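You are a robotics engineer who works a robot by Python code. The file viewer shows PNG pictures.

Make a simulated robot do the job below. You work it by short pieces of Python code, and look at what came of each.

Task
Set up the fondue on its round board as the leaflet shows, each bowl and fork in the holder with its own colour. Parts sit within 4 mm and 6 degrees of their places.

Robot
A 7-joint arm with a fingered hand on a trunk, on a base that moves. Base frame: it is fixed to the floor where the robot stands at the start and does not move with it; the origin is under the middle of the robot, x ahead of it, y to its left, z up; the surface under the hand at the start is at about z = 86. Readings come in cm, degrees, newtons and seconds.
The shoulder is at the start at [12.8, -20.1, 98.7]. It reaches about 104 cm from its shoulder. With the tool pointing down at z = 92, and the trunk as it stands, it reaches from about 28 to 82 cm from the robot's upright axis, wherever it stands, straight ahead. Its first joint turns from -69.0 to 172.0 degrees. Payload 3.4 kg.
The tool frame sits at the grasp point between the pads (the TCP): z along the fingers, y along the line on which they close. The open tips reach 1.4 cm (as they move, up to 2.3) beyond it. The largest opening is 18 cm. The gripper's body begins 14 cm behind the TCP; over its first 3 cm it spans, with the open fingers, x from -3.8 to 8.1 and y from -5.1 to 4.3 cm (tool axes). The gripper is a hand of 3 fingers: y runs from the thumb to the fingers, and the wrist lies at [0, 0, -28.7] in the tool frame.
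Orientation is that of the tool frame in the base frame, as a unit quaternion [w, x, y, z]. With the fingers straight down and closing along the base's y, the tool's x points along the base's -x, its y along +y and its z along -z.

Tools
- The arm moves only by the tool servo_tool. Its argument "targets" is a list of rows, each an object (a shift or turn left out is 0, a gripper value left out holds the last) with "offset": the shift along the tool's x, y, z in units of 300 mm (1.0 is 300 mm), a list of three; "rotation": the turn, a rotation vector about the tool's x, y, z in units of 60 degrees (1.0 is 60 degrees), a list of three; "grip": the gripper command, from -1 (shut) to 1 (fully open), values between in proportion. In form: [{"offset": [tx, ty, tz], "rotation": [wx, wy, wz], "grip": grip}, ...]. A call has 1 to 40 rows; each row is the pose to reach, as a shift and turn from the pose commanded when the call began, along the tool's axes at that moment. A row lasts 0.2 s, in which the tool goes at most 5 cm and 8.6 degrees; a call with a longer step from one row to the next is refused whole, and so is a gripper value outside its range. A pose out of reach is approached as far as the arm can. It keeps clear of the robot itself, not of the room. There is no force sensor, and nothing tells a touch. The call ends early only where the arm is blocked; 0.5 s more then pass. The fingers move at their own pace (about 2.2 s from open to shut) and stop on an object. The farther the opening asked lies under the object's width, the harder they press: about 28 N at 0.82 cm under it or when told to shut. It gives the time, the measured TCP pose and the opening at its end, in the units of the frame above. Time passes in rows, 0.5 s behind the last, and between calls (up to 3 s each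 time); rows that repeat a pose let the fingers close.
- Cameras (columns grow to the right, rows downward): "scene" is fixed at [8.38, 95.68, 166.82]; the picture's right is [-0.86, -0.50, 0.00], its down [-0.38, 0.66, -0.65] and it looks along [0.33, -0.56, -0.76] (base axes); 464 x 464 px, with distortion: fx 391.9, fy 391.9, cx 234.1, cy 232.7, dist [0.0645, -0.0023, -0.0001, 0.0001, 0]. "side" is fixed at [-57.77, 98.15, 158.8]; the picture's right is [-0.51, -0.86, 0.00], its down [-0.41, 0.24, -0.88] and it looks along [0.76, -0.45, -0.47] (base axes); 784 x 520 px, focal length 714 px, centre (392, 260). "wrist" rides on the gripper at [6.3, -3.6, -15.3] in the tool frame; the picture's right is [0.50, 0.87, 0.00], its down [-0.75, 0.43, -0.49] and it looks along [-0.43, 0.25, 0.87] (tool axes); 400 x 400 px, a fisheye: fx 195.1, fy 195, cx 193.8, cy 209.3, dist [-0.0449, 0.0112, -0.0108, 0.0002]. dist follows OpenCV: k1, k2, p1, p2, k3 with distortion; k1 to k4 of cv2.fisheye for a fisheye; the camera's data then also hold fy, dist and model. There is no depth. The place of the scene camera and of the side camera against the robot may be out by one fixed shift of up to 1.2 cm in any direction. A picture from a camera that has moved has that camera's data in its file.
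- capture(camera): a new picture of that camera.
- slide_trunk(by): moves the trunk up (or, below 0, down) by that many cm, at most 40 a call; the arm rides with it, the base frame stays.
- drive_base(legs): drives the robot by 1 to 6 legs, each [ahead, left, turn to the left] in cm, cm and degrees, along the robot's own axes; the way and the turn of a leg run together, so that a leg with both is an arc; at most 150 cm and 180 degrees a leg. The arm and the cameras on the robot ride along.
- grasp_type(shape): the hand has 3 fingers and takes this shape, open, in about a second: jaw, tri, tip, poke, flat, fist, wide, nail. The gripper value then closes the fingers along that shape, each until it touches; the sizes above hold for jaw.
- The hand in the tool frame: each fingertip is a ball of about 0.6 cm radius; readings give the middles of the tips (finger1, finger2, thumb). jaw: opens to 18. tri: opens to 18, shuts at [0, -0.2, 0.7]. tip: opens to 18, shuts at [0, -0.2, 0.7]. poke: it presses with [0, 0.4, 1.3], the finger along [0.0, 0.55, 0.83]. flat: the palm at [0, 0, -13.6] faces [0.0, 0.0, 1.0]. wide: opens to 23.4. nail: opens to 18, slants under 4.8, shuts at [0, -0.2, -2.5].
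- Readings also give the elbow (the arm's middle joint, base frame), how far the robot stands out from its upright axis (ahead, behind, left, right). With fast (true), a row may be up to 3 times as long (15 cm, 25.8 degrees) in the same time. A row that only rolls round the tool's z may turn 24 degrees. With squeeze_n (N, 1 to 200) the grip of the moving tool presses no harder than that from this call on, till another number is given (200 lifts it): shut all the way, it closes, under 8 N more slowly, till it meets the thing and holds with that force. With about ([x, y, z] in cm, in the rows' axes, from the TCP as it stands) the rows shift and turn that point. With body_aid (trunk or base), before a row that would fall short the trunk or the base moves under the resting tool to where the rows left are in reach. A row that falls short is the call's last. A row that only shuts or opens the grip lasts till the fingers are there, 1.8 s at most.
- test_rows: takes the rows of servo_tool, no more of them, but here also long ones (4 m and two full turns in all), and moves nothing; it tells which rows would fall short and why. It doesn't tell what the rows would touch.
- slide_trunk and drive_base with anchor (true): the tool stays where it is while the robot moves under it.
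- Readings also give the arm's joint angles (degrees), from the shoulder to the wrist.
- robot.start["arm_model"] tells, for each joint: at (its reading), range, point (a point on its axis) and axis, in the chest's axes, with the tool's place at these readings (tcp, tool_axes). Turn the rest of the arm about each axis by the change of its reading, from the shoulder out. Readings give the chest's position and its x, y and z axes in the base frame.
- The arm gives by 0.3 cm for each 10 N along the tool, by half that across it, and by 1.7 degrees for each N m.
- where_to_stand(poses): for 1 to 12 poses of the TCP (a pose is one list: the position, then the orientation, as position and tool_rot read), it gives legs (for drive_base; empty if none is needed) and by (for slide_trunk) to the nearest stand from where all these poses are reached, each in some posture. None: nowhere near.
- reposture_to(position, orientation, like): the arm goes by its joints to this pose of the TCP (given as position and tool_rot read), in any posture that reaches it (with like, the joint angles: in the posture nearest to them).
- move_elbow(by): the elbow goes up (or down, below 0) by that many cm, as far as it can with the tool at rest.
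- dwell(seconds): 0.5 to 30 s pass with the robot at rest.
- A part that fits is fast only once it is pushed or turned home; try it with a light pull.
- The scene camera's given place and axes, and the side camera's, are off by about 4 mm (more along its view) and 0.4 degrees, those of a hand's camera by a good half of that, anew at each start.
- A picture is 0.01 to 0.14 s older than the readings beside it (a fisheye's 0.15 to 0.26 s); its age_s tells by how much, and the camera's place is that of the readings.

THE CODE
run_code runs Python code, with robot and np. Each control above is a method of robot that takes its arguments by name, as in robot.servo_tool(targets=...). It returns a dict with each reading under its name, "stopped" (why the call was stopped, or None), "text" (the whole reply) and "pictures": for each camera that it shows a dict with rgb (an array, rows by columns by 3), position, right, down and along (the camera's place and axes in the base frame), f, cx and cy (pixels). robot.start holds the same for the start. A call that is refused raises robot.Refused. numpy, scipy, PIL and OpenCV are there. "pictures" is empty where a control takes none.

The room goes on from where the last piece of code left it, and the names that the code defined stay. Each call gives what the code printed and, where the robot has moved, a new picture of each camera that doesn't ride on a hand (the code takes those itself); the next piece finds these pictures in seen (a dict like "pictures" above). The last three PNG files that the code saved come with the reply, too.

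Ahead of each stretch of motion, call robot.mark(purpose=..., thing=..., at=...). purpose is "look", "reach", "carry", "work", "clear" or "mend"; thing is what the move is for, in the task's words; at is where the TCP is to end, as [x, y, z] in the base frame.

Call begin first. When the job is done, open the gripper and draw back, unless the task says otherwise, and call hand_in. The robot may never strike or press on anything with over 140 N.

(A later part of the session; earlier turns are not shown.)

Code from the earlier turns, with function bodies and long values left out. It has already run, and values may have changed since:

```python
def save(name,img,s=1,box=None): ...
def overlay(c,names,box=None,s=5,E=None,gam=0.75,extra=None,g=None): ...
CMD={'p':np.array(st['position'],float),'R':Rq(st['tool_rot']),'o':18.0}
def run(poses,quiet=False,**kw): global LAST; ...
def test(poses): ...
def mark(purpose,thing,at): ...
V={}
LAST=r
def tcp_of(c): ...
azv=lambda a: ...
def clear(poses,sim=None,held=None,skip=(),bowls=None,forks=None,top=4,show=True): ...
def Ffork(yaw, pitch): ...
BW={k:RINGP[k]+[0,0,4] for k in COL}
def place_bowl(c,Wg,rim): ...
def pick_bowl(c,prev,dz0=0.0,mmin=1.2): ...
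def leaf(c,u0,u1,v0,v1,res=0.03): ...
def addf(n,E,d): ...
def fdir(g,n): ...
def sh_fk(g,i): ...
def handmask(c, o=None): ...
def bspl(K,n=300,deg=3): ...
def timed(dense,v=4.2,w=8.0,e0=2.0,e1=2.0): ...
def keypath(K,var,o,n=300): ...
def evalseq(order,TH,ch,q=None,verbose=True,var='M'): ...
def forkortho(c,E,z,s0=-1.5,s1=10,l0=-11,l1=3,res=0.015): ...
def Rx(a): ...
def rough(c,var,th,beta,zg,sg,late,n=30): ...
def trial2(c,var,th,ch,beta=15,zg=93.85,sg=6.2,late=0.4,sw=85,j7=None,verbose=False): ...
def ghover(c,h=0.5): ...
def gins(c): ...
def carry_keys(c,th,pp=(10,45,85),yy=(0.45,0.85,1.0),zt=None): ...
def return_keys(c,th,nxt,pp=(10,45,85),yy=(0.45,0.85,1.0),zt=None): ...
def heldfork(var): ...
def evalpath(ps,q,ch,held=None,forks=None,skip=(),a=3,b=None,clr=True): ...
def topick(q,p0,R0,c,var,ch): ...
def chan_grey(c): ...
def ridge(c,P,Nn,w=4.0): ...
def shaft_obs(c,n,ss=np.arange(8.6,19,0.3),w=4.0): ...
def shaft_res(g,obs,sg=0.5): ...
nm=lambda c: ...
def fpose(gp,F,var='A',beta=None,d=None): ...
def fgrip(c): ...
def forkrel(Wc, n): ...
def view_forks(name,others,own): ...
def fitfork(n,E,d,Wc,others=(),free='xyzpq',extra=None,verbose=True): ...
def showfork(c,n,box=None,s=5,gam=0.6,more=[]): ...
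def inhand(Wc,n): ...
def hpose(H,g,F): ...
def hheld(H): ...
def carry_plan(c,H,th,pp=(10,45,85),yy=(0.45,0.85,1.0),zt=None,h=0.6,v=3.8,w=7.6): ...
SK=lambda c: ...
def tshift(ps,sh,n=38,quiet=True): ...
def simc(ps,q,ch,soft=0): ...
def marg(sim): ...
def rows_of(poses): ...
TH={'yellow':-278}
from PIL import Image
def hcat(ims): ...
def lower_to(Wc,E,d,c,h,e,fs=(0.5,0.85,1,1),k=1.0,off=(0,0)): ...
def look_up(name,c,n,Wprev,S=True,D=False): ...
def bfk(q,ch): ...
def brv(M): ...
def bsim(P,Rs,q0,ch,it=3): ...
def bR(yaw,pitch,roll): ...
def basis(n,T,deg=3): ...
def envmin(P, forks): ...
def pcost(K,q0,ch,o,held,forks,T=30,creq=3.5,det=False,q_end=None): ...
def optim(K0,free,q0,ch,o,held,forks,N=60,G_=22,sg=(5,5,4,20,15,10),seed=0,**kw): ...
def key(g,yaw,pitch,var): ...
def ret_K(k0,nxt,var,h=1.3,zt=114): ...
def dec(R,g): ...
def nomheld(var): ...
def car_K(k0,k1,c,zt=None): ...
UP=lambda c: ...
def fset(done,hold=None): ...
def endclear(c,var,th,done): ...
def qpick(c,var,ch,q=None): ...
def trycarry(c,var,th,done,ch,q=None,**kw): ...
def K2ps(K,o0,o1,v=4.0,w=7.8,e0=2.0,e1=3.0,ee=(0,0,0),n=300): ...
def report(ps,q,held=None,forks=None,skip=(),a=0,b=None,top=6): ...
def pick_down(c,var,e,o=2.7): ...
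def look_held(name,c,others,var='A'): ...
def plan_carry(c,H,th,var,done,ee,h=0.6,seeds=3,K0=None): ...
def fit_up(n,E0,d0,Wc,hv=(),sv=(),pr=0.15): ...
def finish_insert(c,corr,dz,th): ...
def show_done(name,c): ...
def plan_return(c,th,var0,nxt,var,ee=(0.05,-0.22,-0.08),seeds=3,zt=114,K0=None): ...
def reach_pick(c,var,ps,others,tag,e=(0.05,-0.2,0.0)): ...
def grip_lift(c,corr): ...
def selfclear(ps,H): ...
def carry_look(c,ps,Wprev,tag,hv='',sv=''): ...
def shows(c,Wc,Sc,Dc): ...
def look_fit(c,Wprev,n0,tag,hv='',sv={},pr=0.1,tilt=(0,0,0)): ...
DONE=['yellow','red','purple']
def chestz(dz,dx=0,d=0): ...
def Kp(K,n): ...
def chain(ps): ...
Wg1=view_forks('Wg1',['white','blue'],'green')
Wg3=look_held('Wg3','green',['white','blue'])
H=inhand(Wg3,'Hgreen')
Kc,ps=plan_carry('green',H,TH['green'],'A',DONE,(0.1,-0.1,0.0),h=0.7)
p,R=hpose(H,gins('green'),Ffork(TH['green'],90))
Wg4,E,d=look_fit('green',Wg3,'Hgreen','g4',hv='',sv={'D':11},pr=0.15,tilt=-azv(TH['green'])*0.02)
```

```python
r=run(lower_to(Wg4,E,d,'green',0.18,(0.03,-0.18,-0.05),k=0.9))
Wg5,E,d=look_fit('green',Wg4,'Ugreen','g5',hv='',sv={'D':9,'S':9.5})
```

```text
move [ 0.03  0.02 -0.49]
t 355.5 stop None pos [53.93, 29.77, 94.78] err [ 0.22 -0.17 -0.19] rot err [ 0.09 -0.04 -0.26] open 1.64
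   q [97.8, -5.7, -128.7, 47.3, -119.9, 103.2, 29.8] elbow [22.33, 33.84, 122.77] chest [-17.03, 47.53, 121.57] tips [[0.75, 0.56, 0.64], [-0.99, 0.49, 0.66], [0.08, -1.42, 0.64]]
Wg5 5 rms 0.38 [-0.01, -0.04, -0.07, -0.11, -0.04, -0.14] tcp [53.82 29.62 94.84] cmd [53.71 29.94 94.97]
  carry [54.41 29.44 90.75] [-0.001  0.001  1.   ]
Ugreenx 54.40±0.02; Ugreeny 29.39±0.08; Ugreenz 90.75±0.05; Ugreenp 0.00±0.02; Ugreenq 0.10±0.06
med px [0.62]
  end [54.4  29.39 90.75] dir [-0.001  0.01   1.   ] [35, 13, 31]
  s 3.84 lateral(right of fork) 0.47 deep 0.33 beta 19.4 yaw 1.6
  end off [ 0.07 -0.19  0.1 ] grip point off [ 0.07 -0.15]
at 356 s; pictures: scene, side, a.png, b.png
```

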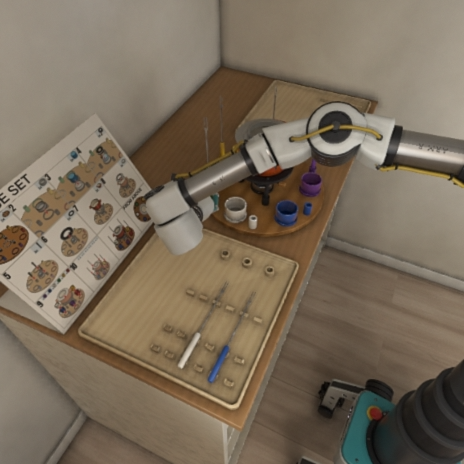

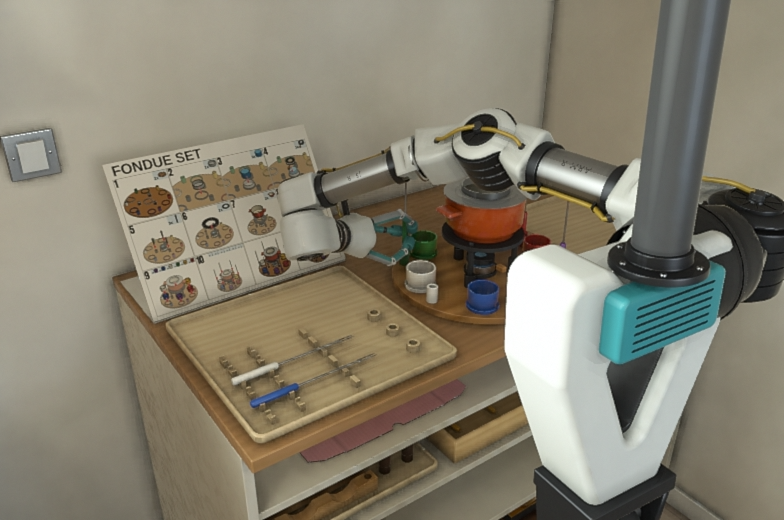

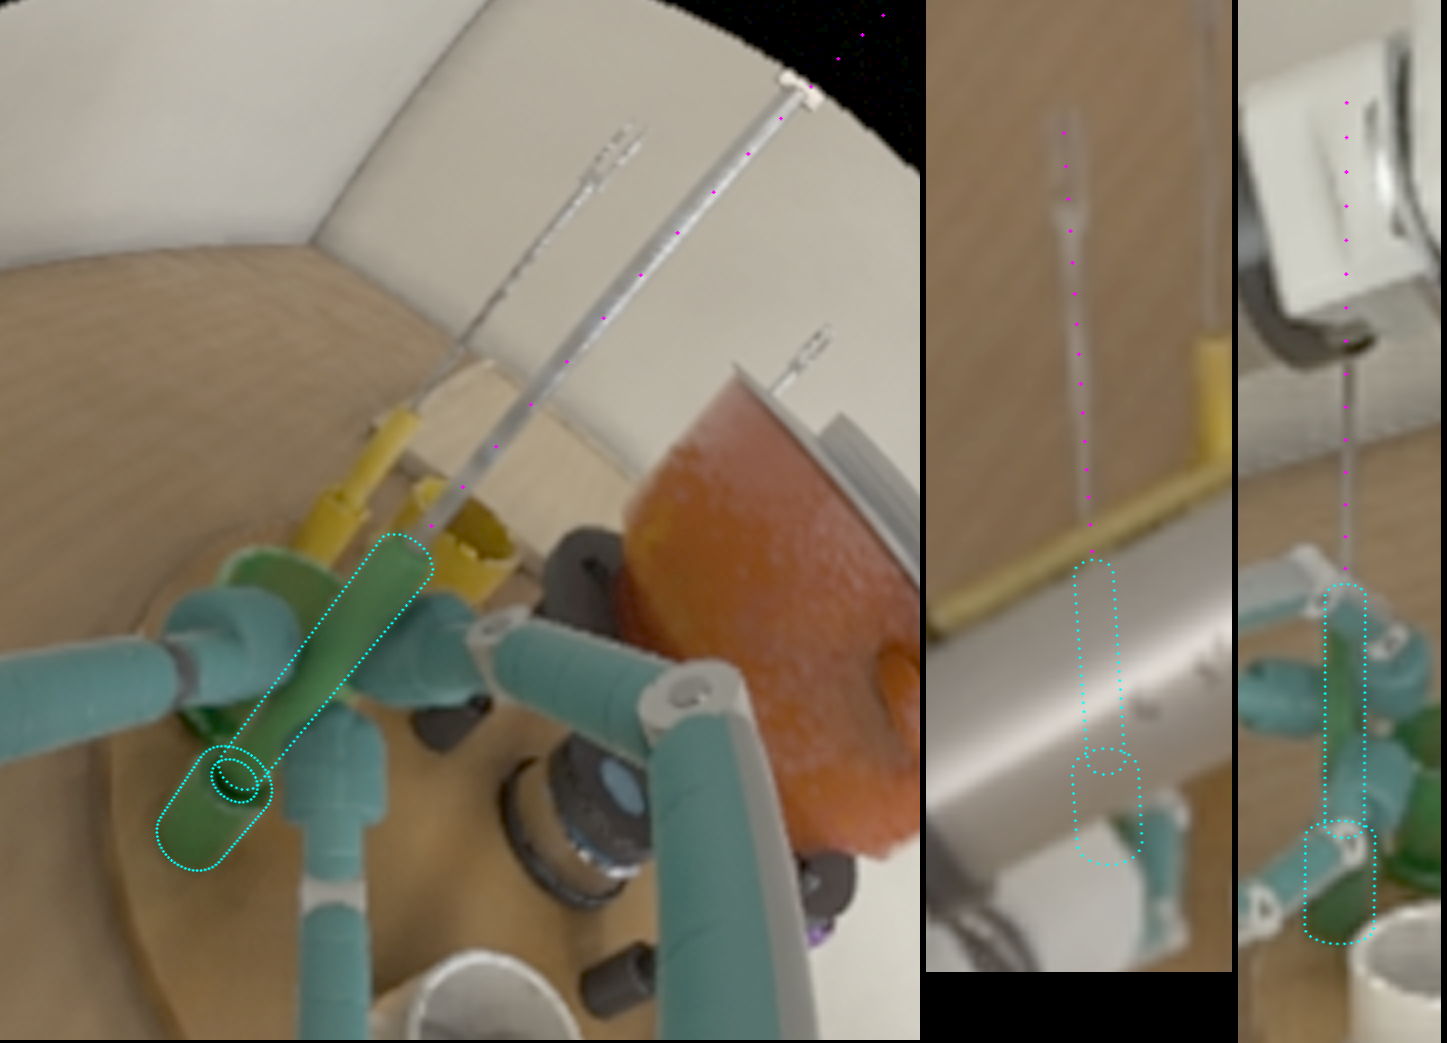

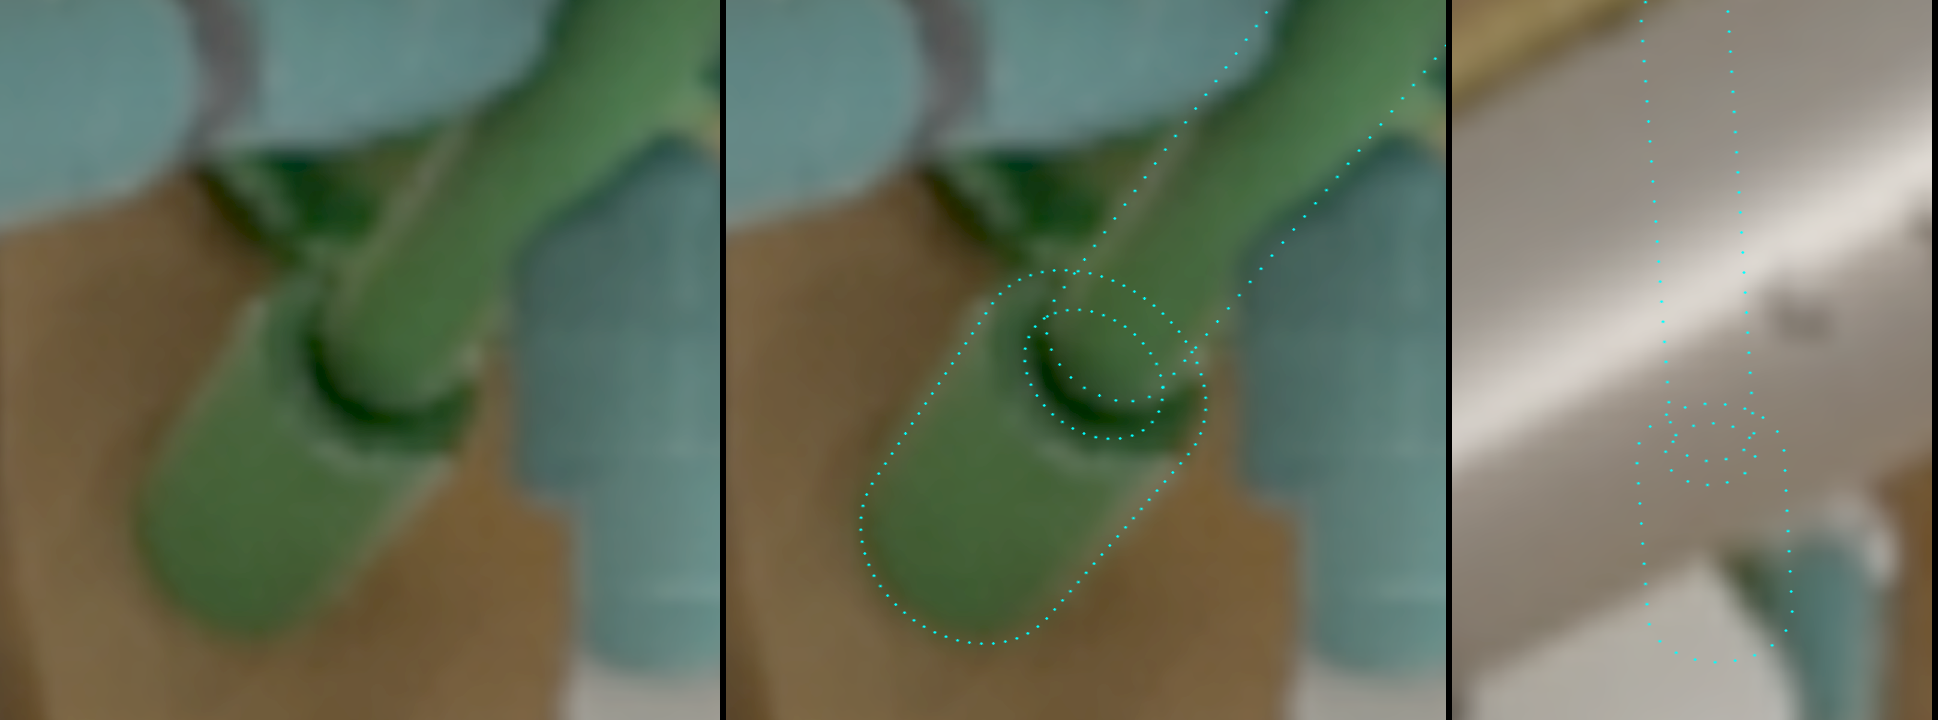

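```python
p0=CMD['p'].copy(); R_=CMD['R']; cr=np.array([-0.06,0.15,0])
r=run([(p0+cr+[0,0,-z],R_,0.0) for z in (0.0,0.12,0.35,0.6,0.8)])
Wg6,E,d=look_fit('green',Wg5,'Ugreen','g6',hv='',sv={'D':9,'S':10})
```

```text
t 356.8 stop None pos [53.79, 29.86, 94.1] err [ 0.14 -0.23 -0.07] rot err [-0.    0.05 -0.53] open 1.64
   q [97.0, -6.1, -128.8, 46.7, -120.1, 103.0, 30.0] elbow [22.58, 33.97, 122.26] chest [-17.02, 47.53, 121.57] tips [[0.75, 0.56, 0.64], [-0.99, 0.49, 0.66], [0.08, -1.42, 0.64]]
Wg6 5 rms 0.28 [0.0, 0.03, -0.04, -0.05, -0.02, -0.05] tcp [53.78 29.82 94.11] cmd [53.65 30.09 94.17]
  carry [54.35 29.6  90.02] [0.001 0.009 1.   ]
Ugreenx 54.41±0.02; Ugreeny 29.46±0.06; Ugreenz 90.01±0.04; Ugreenp 0.08±0.02; Ugreenq 0.19±0.05
med px [0.42]
  end [54.41 29.46 90.01] dir [-0.007  0.028  1.   ] [35, 16, 30]
  s 3.84 lateral(right of fork) 0.48 deep 0.26 beta 20.6 yaw 1.6
  end off [ 0.09 -0.12 -0.64] grip point off [ 0.06 -0.01]
at 357 s; pictures: scene, side, a.png, b.png
```

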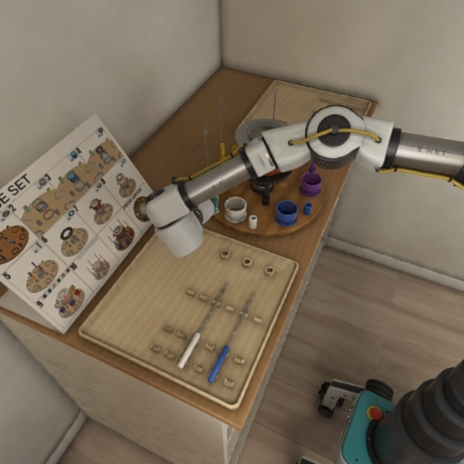

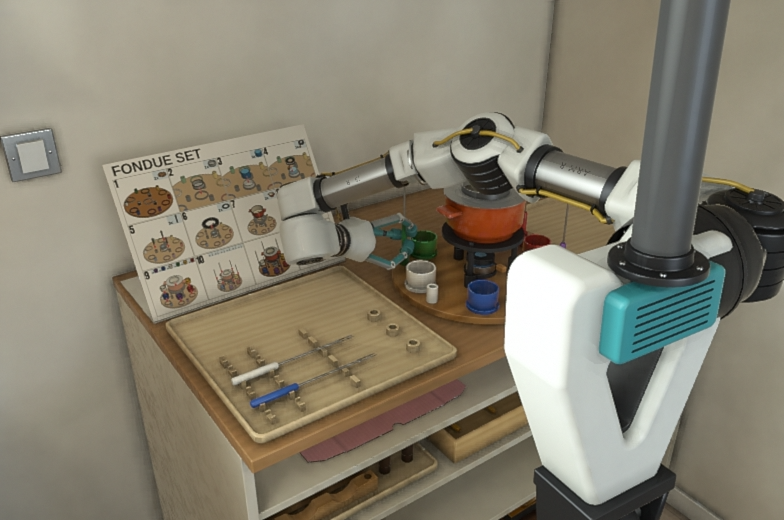

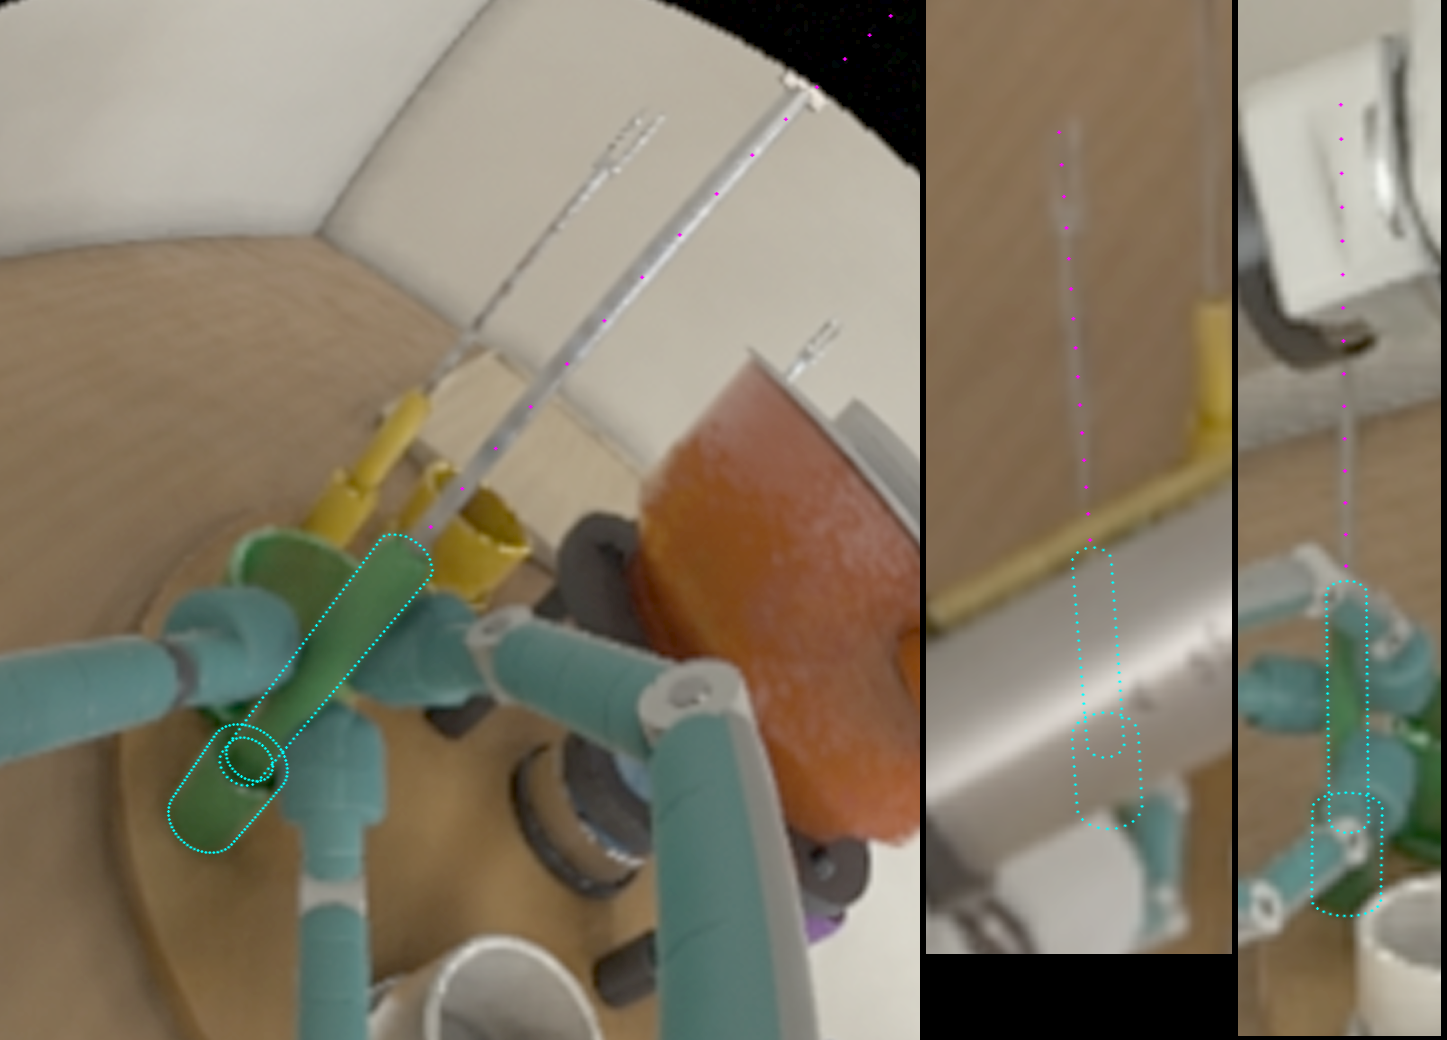

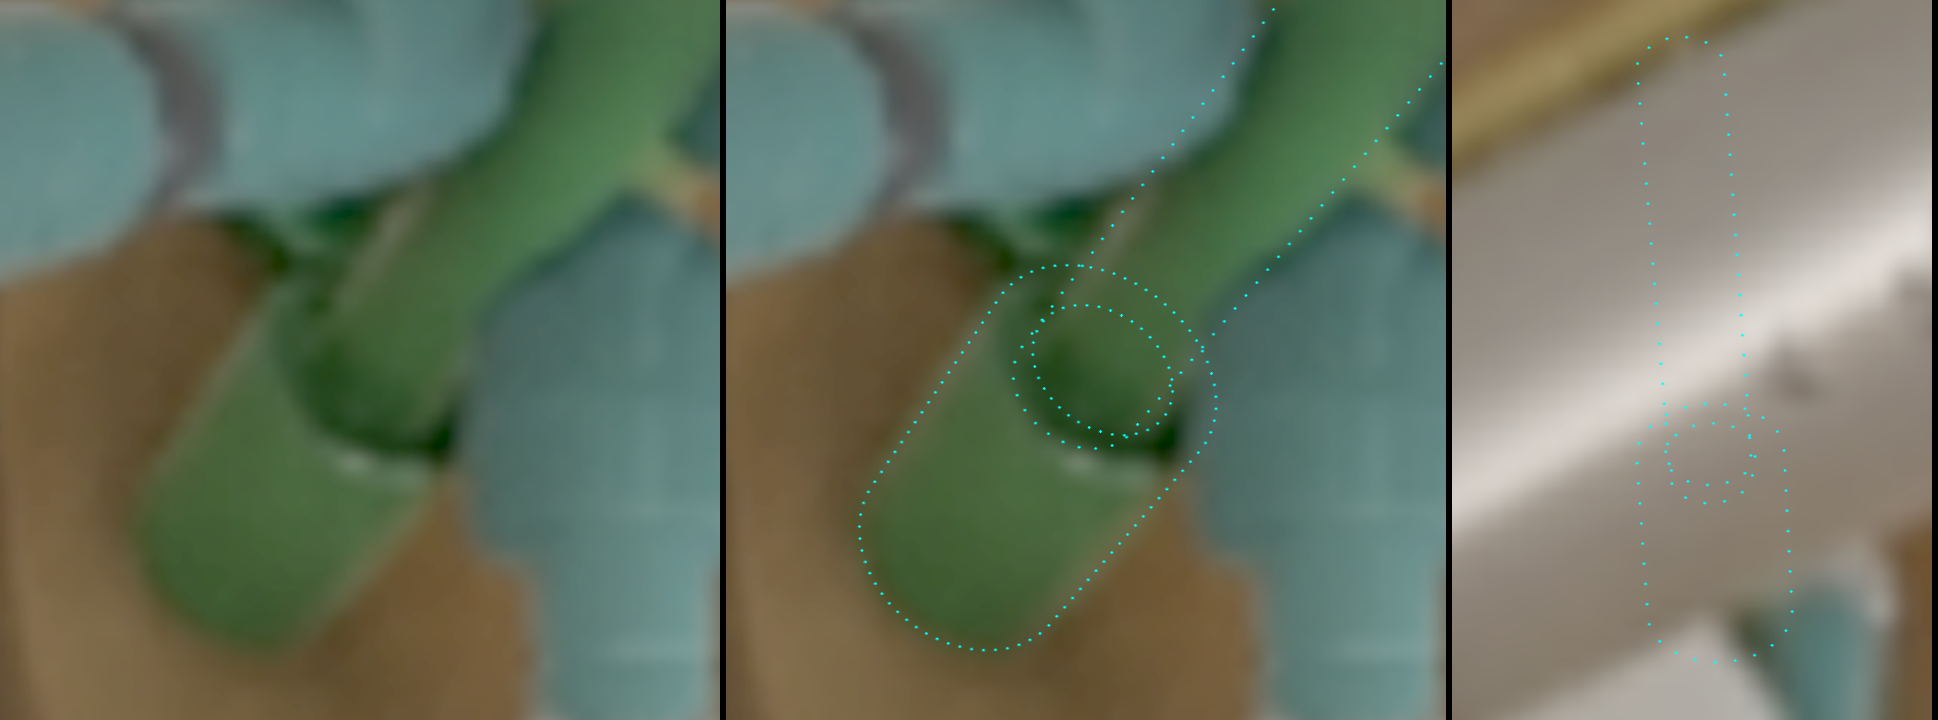

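```python
r=finish_insert('green',(-0.02,0.0),1.1,TH['green'])
Wg7,Sg7,Dg7=show_done('g7','green')
```

```text
t 358.6 stop None pos [53.87, 29.83, 92.73] err [ 0.24 -0.26 -0.34] rot err [ 0.06 -0.02 -0.39] open 1.64
   q [95.6, -6.5, -129.1, 45.3, -120.6, 102.3, 30.2] elbow [22.32, 34.41, 121.02] chest [-17.02, 47.54, 121.57] tips [[0.75, 0.56, 0.64], [-0.99, 0.49, 0.66], [0.08, -1.42, 0.64]]
t 359.7 stop None pos [53.8, 29.78, 93.1] err [ 0.17 -0.31 -0.17] rot err [ 0.12  0.06 -0.43] open 2.25
   q [95.9, -6.3, -129.0, 45.7, -120.5, 102.4, 30.3] elbow [22.23, 33.87, 121.3] chest [-17.02, 47.54, 121.57] tips [[1.27, 0.79, 0.69], [-1.34, 0.8, 0.66], [0.01, -1.84, 0.72]]
Wg7 2 rms 0.3 [0.03, 0.01, -0.03, -0.0, 0.03, 0.01] tcp [53.79 29.81 93.19] cmd [53.63 30.09 93.27]
at 360 s; pictures: scene, side, a.png
```

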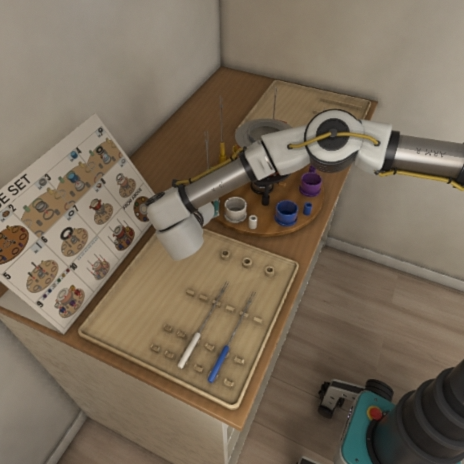

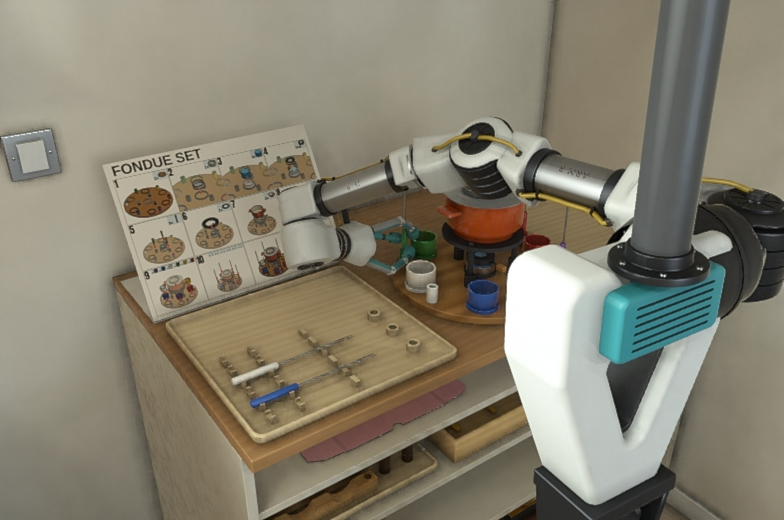

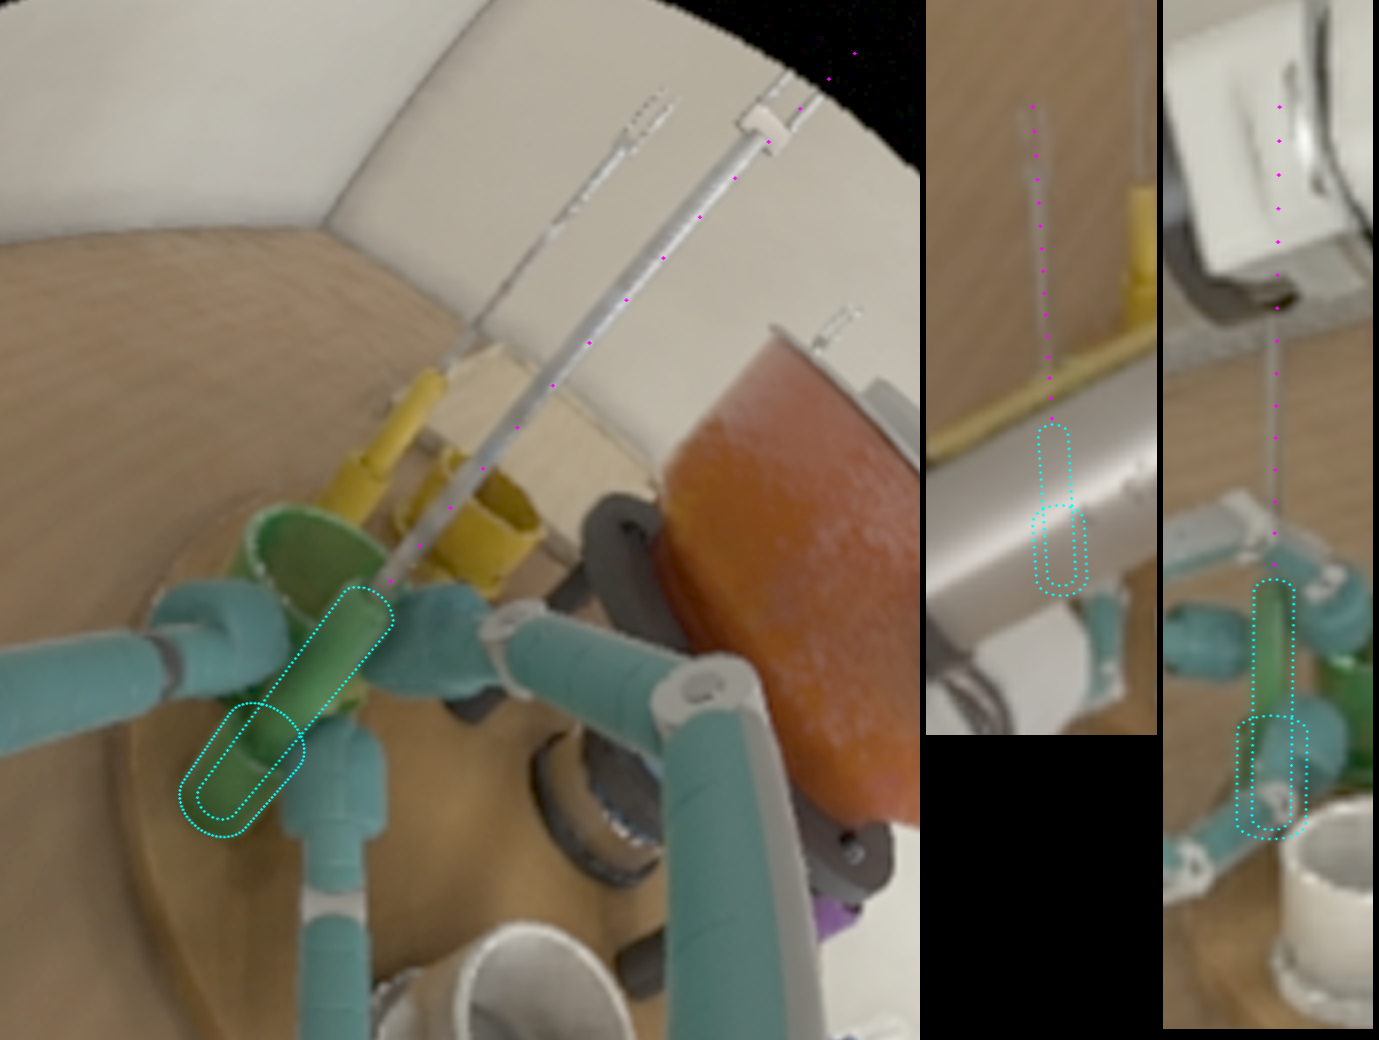

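```python
DONE=['yellow','red','purple','green']
Kr,ps=plan_return('green',TH['green'],'A','white','A',ee=(0.22,-0.22,-0.2),zt=98)
```

```text
cost 21 rows 12 len 48 turn 88 m 11(J6) viol 0.2 jr 7 err 0.0 q [87, 3, -87, 71, -90, 77, 61]
cost 21 rows 12 len 48 turn 88 m 11(J6) viol 0.2 jr 7 err 0.0 q [87, 3, -87, 71, -90, 77, 61]
cost 21 rows 12 len 49 turn 88 m 11(J6) viol 0.2 jr 7 err 0.0 q [87, 3, -87, 71, -90, 77, 61]
[[ 54.  30.  93. -70.  86.  -2.]
 [ 53.  33.  94. -70.  86.  -2.]
 [ 54.  39.  92. -70.  71.   5.]
 [ 48.  47.  93. -71.  54.   5.]
 [ 42.  56.  93. -73.  32.   6.]
 [ 38.  64.  93. -77.  14.   4.]
 [ 33.  70.  94. -85.   0.   0.]
 [ 33.  70.  90. -85.   0.   0.]]
rows 17 margin 11 J6 step 5.0 q [ 87.   3. -87.  71. -90.  77.  62.]
   clear: f2-counter 3.7@0; f1-fwhite 3.9@7; f2-fwhite 4.1@7; th-counter 5.1@0; f1-counter 5.3@6; th-fwhite 5.3@7
test True
[53.4 30.7 93.5]   clear: f1-fgreen 0.2@0; th-fgreen 0.4@0; f2-fgreen 0.7@0
[53.1 32.6 93.7]   clear: f1-fgreen 1.1@0; th-fgreen 1.9@0; f2-hgreen 2.0@0
[52.8 35.8 93.4]   clear: f2-board 3.6@0; f2-counter 3.8@0; f1-fgreen 3.8@0
[52.4 39.  92.8]   clear: f2-counter 3.7@0; f2-board 5.0@0; th-counter 5.3@0
[51.2 42.4 92.7]   clear: f2-counter 3.7@0; th-counter 5.1@0; f1-counter 6.1@0
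at 360 s; pictures: scene, side
```

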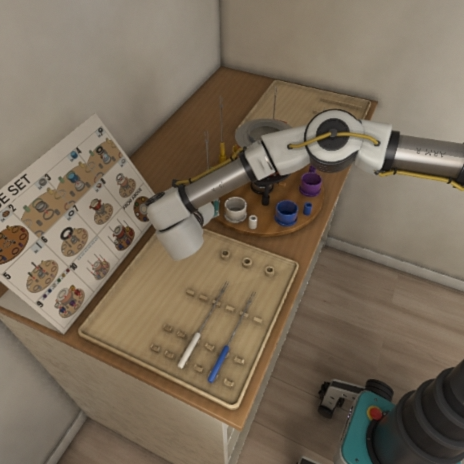

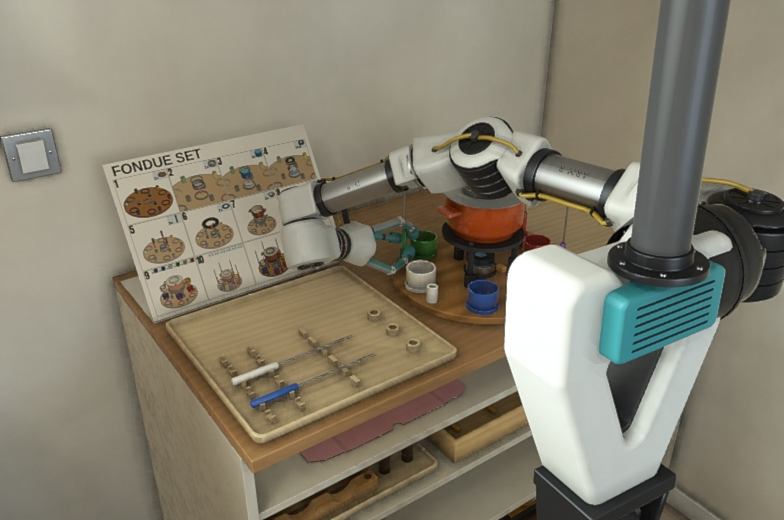

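```python
Kr[2:6,2]=[95,97,97,96]
ps=K2ps(Kr,2.45,2.7,ee=(0.22,-0.22,-0.2),e0=3.0,e1=4.0); ps=ps+[ps[-1]]
report(ps,np.array(LAST['joint angles']),forks=fset(DONE),a=3,b=-5); assert test(ps)
Ww1=reach_pick('white','A',ps,['blue'],'w',e=(0.2,-0.22,-0.2))
```

```text
rows 18 margin 11 J6 step 5.0 q [ 87.   3. -87.  71. -90.  77.  62.]
   clear: f1-fwhite 5.5@9; f2-fwhite 5.9@9; f2-counter 5.9@0; f2-board 6.3@0; f2-bwhite 6.4@0; f1-fgreen 6.4@0
t 363.7 stop None pos [33.31, 69.69, 89.9] err [ 0.24 -0.5  -0.25] rot err [-0.29  0.08 -0.14] open 2.65
   q [86.8, 3.0, -87.3, 70.4, -90.0, 77.2, 61.5] elbow [22.89, 28.4, 117.64] chest [-17.06, 47.55, 121.57] tips [[1.62, 1.02, 0.69], [-1.72, 1.02, 0.72], [0.01, -1.84, 0.72]]
Ww0t0 0.05±0.02; Ww0t1 0.01±0.05; Ww0t2 0.04±0.03; Ww0r0 -0.02±0.09; Ww0r1 -0.00±0.08; Ww0r2 -0.03±0.07
med px [0.36]
[33.36 69.67 89.95] [33.07 70.19 90.15]
  s 4.21 lateral(right of fork) 0.41 deep -1.29 beta 14.6 yaw -0.2
t 365.0 stop None pos [33.34, 69.88, 88.6] err [ 0.25 -0.31 -0.25] rot err [-0.45  0.07 -0.13] open 2.67
   q [85.8, 2.7, -87.9, 69.7, -90.6, 76.4, 61.0] elbow [22.51, 29.13, 116.73] chest [-17.16, 47.57, 121.58] tips [[1.62, 1.02, 0.69], [-1.72, 1.02, 0.72], [0.01, -1.84, 0.72]]
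Ww1t0 0.05±0.02; Ww1t1 -0.07±0.04; Ww1t2 -0.09±0.03; Ww1r0 -0.04±0.08; Ww1r1 -0.01±0.08; Ww1r2 -0.00±0.07
med px [0.41]
[33.41 69.79 88.52] [33.09 70.19 88.85]
  s 4.10 lateral(right of fork) 0.35 deep 0.13 beta 14.5 yaw -0.2
at 365 s; pictures: scene, side, a.png
```

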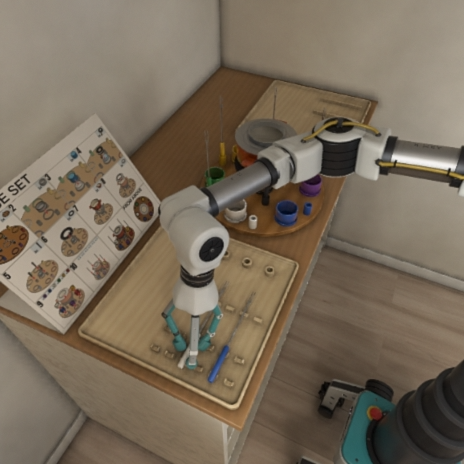

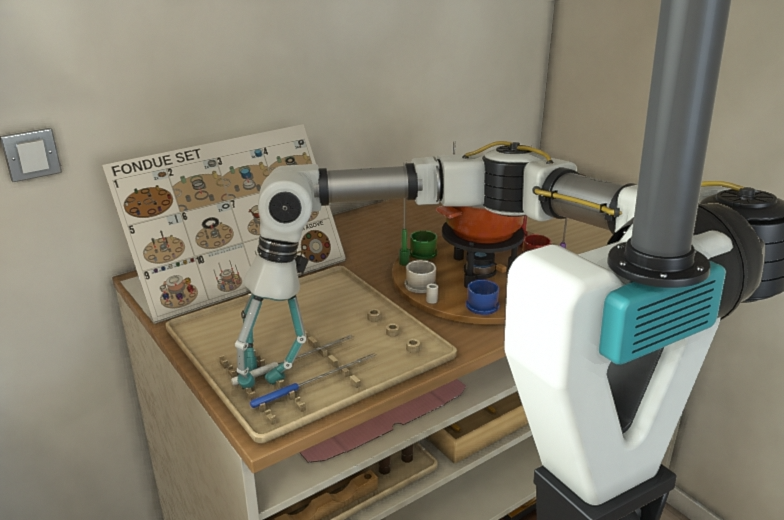

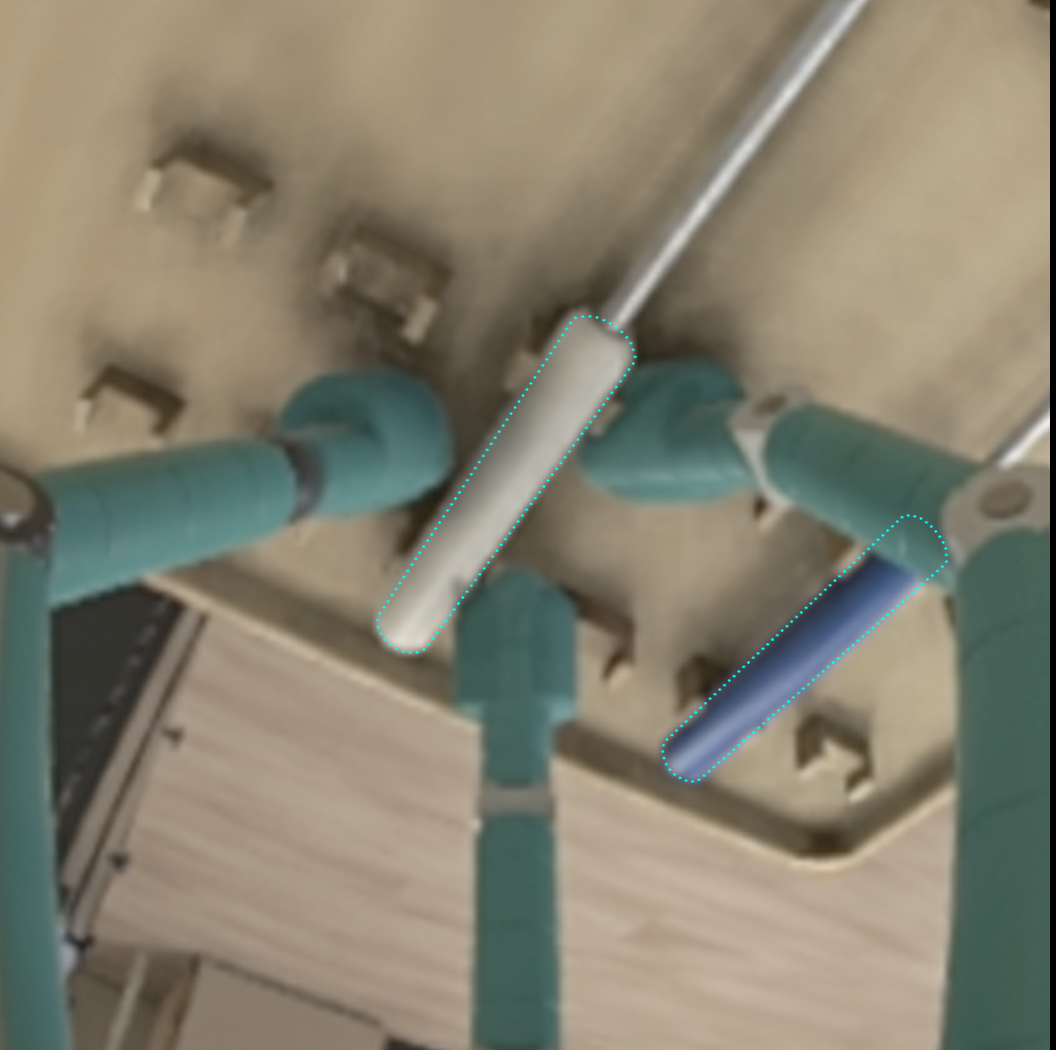

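```python
r=grip_lift('white',(-0.08,0.08,0.1))
Ww3=look_held('Ww3','white',['blue'])
save('/tmp/b.png',hcat([showfork(Ww3,'Hwhite',box=[130,30,350,250],s=4),showfork(V['SWw3'],'Hwhite',s=7),showfork(V['DWw3'],'Hwhite',s=5)]))
H=inhand(Ww3,'Hwhite'); TH['white']=-38
Kc,ps=plan_carry('white',H,TH['white'],'A',DONE,(0.15,-0.28,-0.1),h=0.6); selfclear(ps,H)
p,R=hpose(H,gins('white'),Ffork(TH['white'],90)); clear([(p,R,1.24),(p+[0,0,0.2],R,2.45)],bowls=BW,forks=fset(DONE,'white'),top=5)
```

```text
t 366.3 stop None pos [33.31, 69.93, 88.73] err [ 0.3  -0.34 -0.22] rot err [-0.29  0.08 -0.14] open 1.79
   q [85.9, 2.6, -87.9, 69.9, -90.6, 76.4, 61.3] elbow [22.66, 29.28, 116.8] chest [-17.14, 47.56, 121.58] tips [[0.72, 0.57, 0.57], [-0.81, 0.45, 0.49], [-0.09, -1.5, 0.73]]
t 367.6 stop None pos [33.14, 70.09, 90.67] err [ 0.13 -0.18 -0.28] rot err [-0.29  0.08 -0.14] open 1.67
   q [87.3, 2.6, -87.0, 70.2, -89.7, 77.8, 61.7] elbow [22.87, 29.15, 117.75] chest [-17.15, 47.57, 121.58] tips [[0.9, 0.61, 0.54], [-0.79, 0.51, 0.64], [-0.09, -1.5, 0.73]]
Ww3t0 0.11±0.05; Ww3t1 -0.01±0.07; Ww3t2 -0.07±0.07; Ww3r0 -0.04±0.09; Ww3r1 0.03±0.09; Ww3r2 0.02±0.08
med px [0.21]
Hwhitex 33.30±0.02; Hwhitey 74.16±0.04; Hwhitez 89.60±0.04; Hwhitep -0.09±0.01; Hwhiteq 0.40±0.03
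med px [0.6, 0.35, 0.14]
[33.3  74.16 89.6 ] [ 0.097 -0.995  0.04 ] lying [33.38 74.09 87.94] [ 0.088 -0.996  0.   ]
  s 3.97 lateral(right of fork) 0.40 deep -0.08 beta 16.8 yaw -0.7
cost 21 rows 14 len 42 turn 105 m 10(J6) viol 0.0 jr 8 err 0.0 q [114, 0, -135, 112, -124, 105, 63]
cost 21 rows 14 len 42 turn 106 m 11(J6) viol 0.0 jr 8 err 0.0 q [114, -1, -135, 112, -124, 104, 63]
cost 21 rows 14 len 42 turn 105 m 11(J6) viol 0.0 jr 8 err 0.0 q [115, -1, -135, 112, -124, 104, 63]
[[ 33.  70.  91. -85.   0.   0.]
 [ 33.  70.  94. -85.   0.   0.]
 [ 34.  67.  94. -67.  23.  15.]
 [ 34.  60.  94. -50.  49.  27.]
 [ 35.  49.  94. -42.  70.  26.]
 [ 38.  38.  95. -36.  83.  13.]
 [ 38.  33.  99. -38.  88.   1.]
 [ 38.  33.  95. -38.  88.   1.]]
rows 19 margin 10 J6 step 7.0 q [ 114.   -1. -135.  112. -124.  105.   63.]
   clear: held-counter 3.7@7; f2-fblue 4.2@9; held-hwhite 4.5@11; f2-hwhite 5.2@11; f2-counter 5.3@9; held-board 5.4@11
test True
  own body [18.  15.3 38.5]
   clear: f2-hwhite 0.2@1; th-hwhite 1.4@0; f2-board 2.0@1; f1-hwhite 2.4@0; th-bwhite 2.6@1
at 368 s; pictures: scene, side
```

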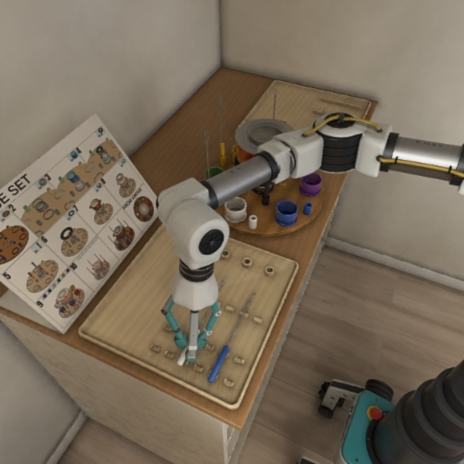

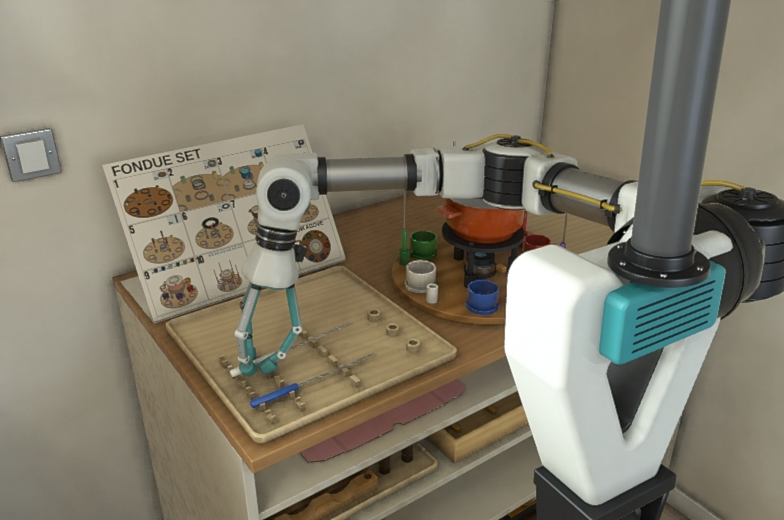

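```python
Kc[2:6,2]=[96,97.5,98,98]
ps=K2ps(Kc,0.0,0.0,v=3.8,w=7.6,e0=2.0,e1=4.5,ee=(0.15,-0.28,-0.1)); ps=ps+[ps[-1]]
report([(p,R,1.24) for p,R,o in ps],np.array(LAST['joint angles']),held=hheld(H),forks=fset(DONE,'white'),a=2,b=-5); assert test(ps) and selfclear(ps,H)>4
mark('carry','white fork',ps[-1][0]); run(ps)
Ww4,E,d=look_fit('white',Ww3,'Hwhite','w4',hv='',sv={},pr=0.15,tilt=-azv(TH['white'])*0.02)
Image.fromarray(Ww4['rgb']).resize((900,900),Image.LANCZOS).save('/tmp/w.png')
```

```text
rows 19 margin 9 J6 step 7.0 q [ 114.   -0. -134.  112. -124.  105.   63.]
   clear: held-hwhite 5.4@11; held-counter 6.4@0; held-bwhite 6.6@11; f2-hwhite 6.7@11; held-board 7.2@11; f1-counter 7.2@0
  own body [17.4 14.9 38.5]
t 371.8 stop None pos [38.01, 33.05, 95.46] err [ 0.15 -0.2  -0.08] rot err [ 0.02 -0.03  0.04] open 1.67
   q [115.2, -2.6, -137.0, 110.9, -122.4, 102.7, 64.8] elbow [20.68, 31.62, 133.93] chest [-17.13, 47.4, 121.8] tips [[0.9, 0.61, 0.54], [-0.86, 0.48, 0.67], [-0.09, -1.5, 0.73]]
Ww4 5 rms 0.32 [0.11, 0.04, 0.05, -0.05, -0.03, -0.06] tcp [38.07 33.06 95.58] cmd [37.86 33.25 95.54]
  carry [38.95 32.89 91.4 ] [-0.004  0.001  1.   ]
Uwhitex 39.05±0.06; Uwhitey 33.05±0.07; Uwhitez 91.43±0.08; Uwhitep 0.16±0.13; Uwhiteq -0.22±0.16
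med px [0.34]
  end [39.05 33.05 91.43] dir [-0.035 -0.008  0.999] [35]
  s 3.95 lateral(right of fork) 0.49 deep 0.02 beta 17.9 yaw 0.9
  end off [0.18 0.24 0.78] grip point off [0.04 0.21]
at 372 s; pictures: scene, side, a.png, b.png, w.png
```

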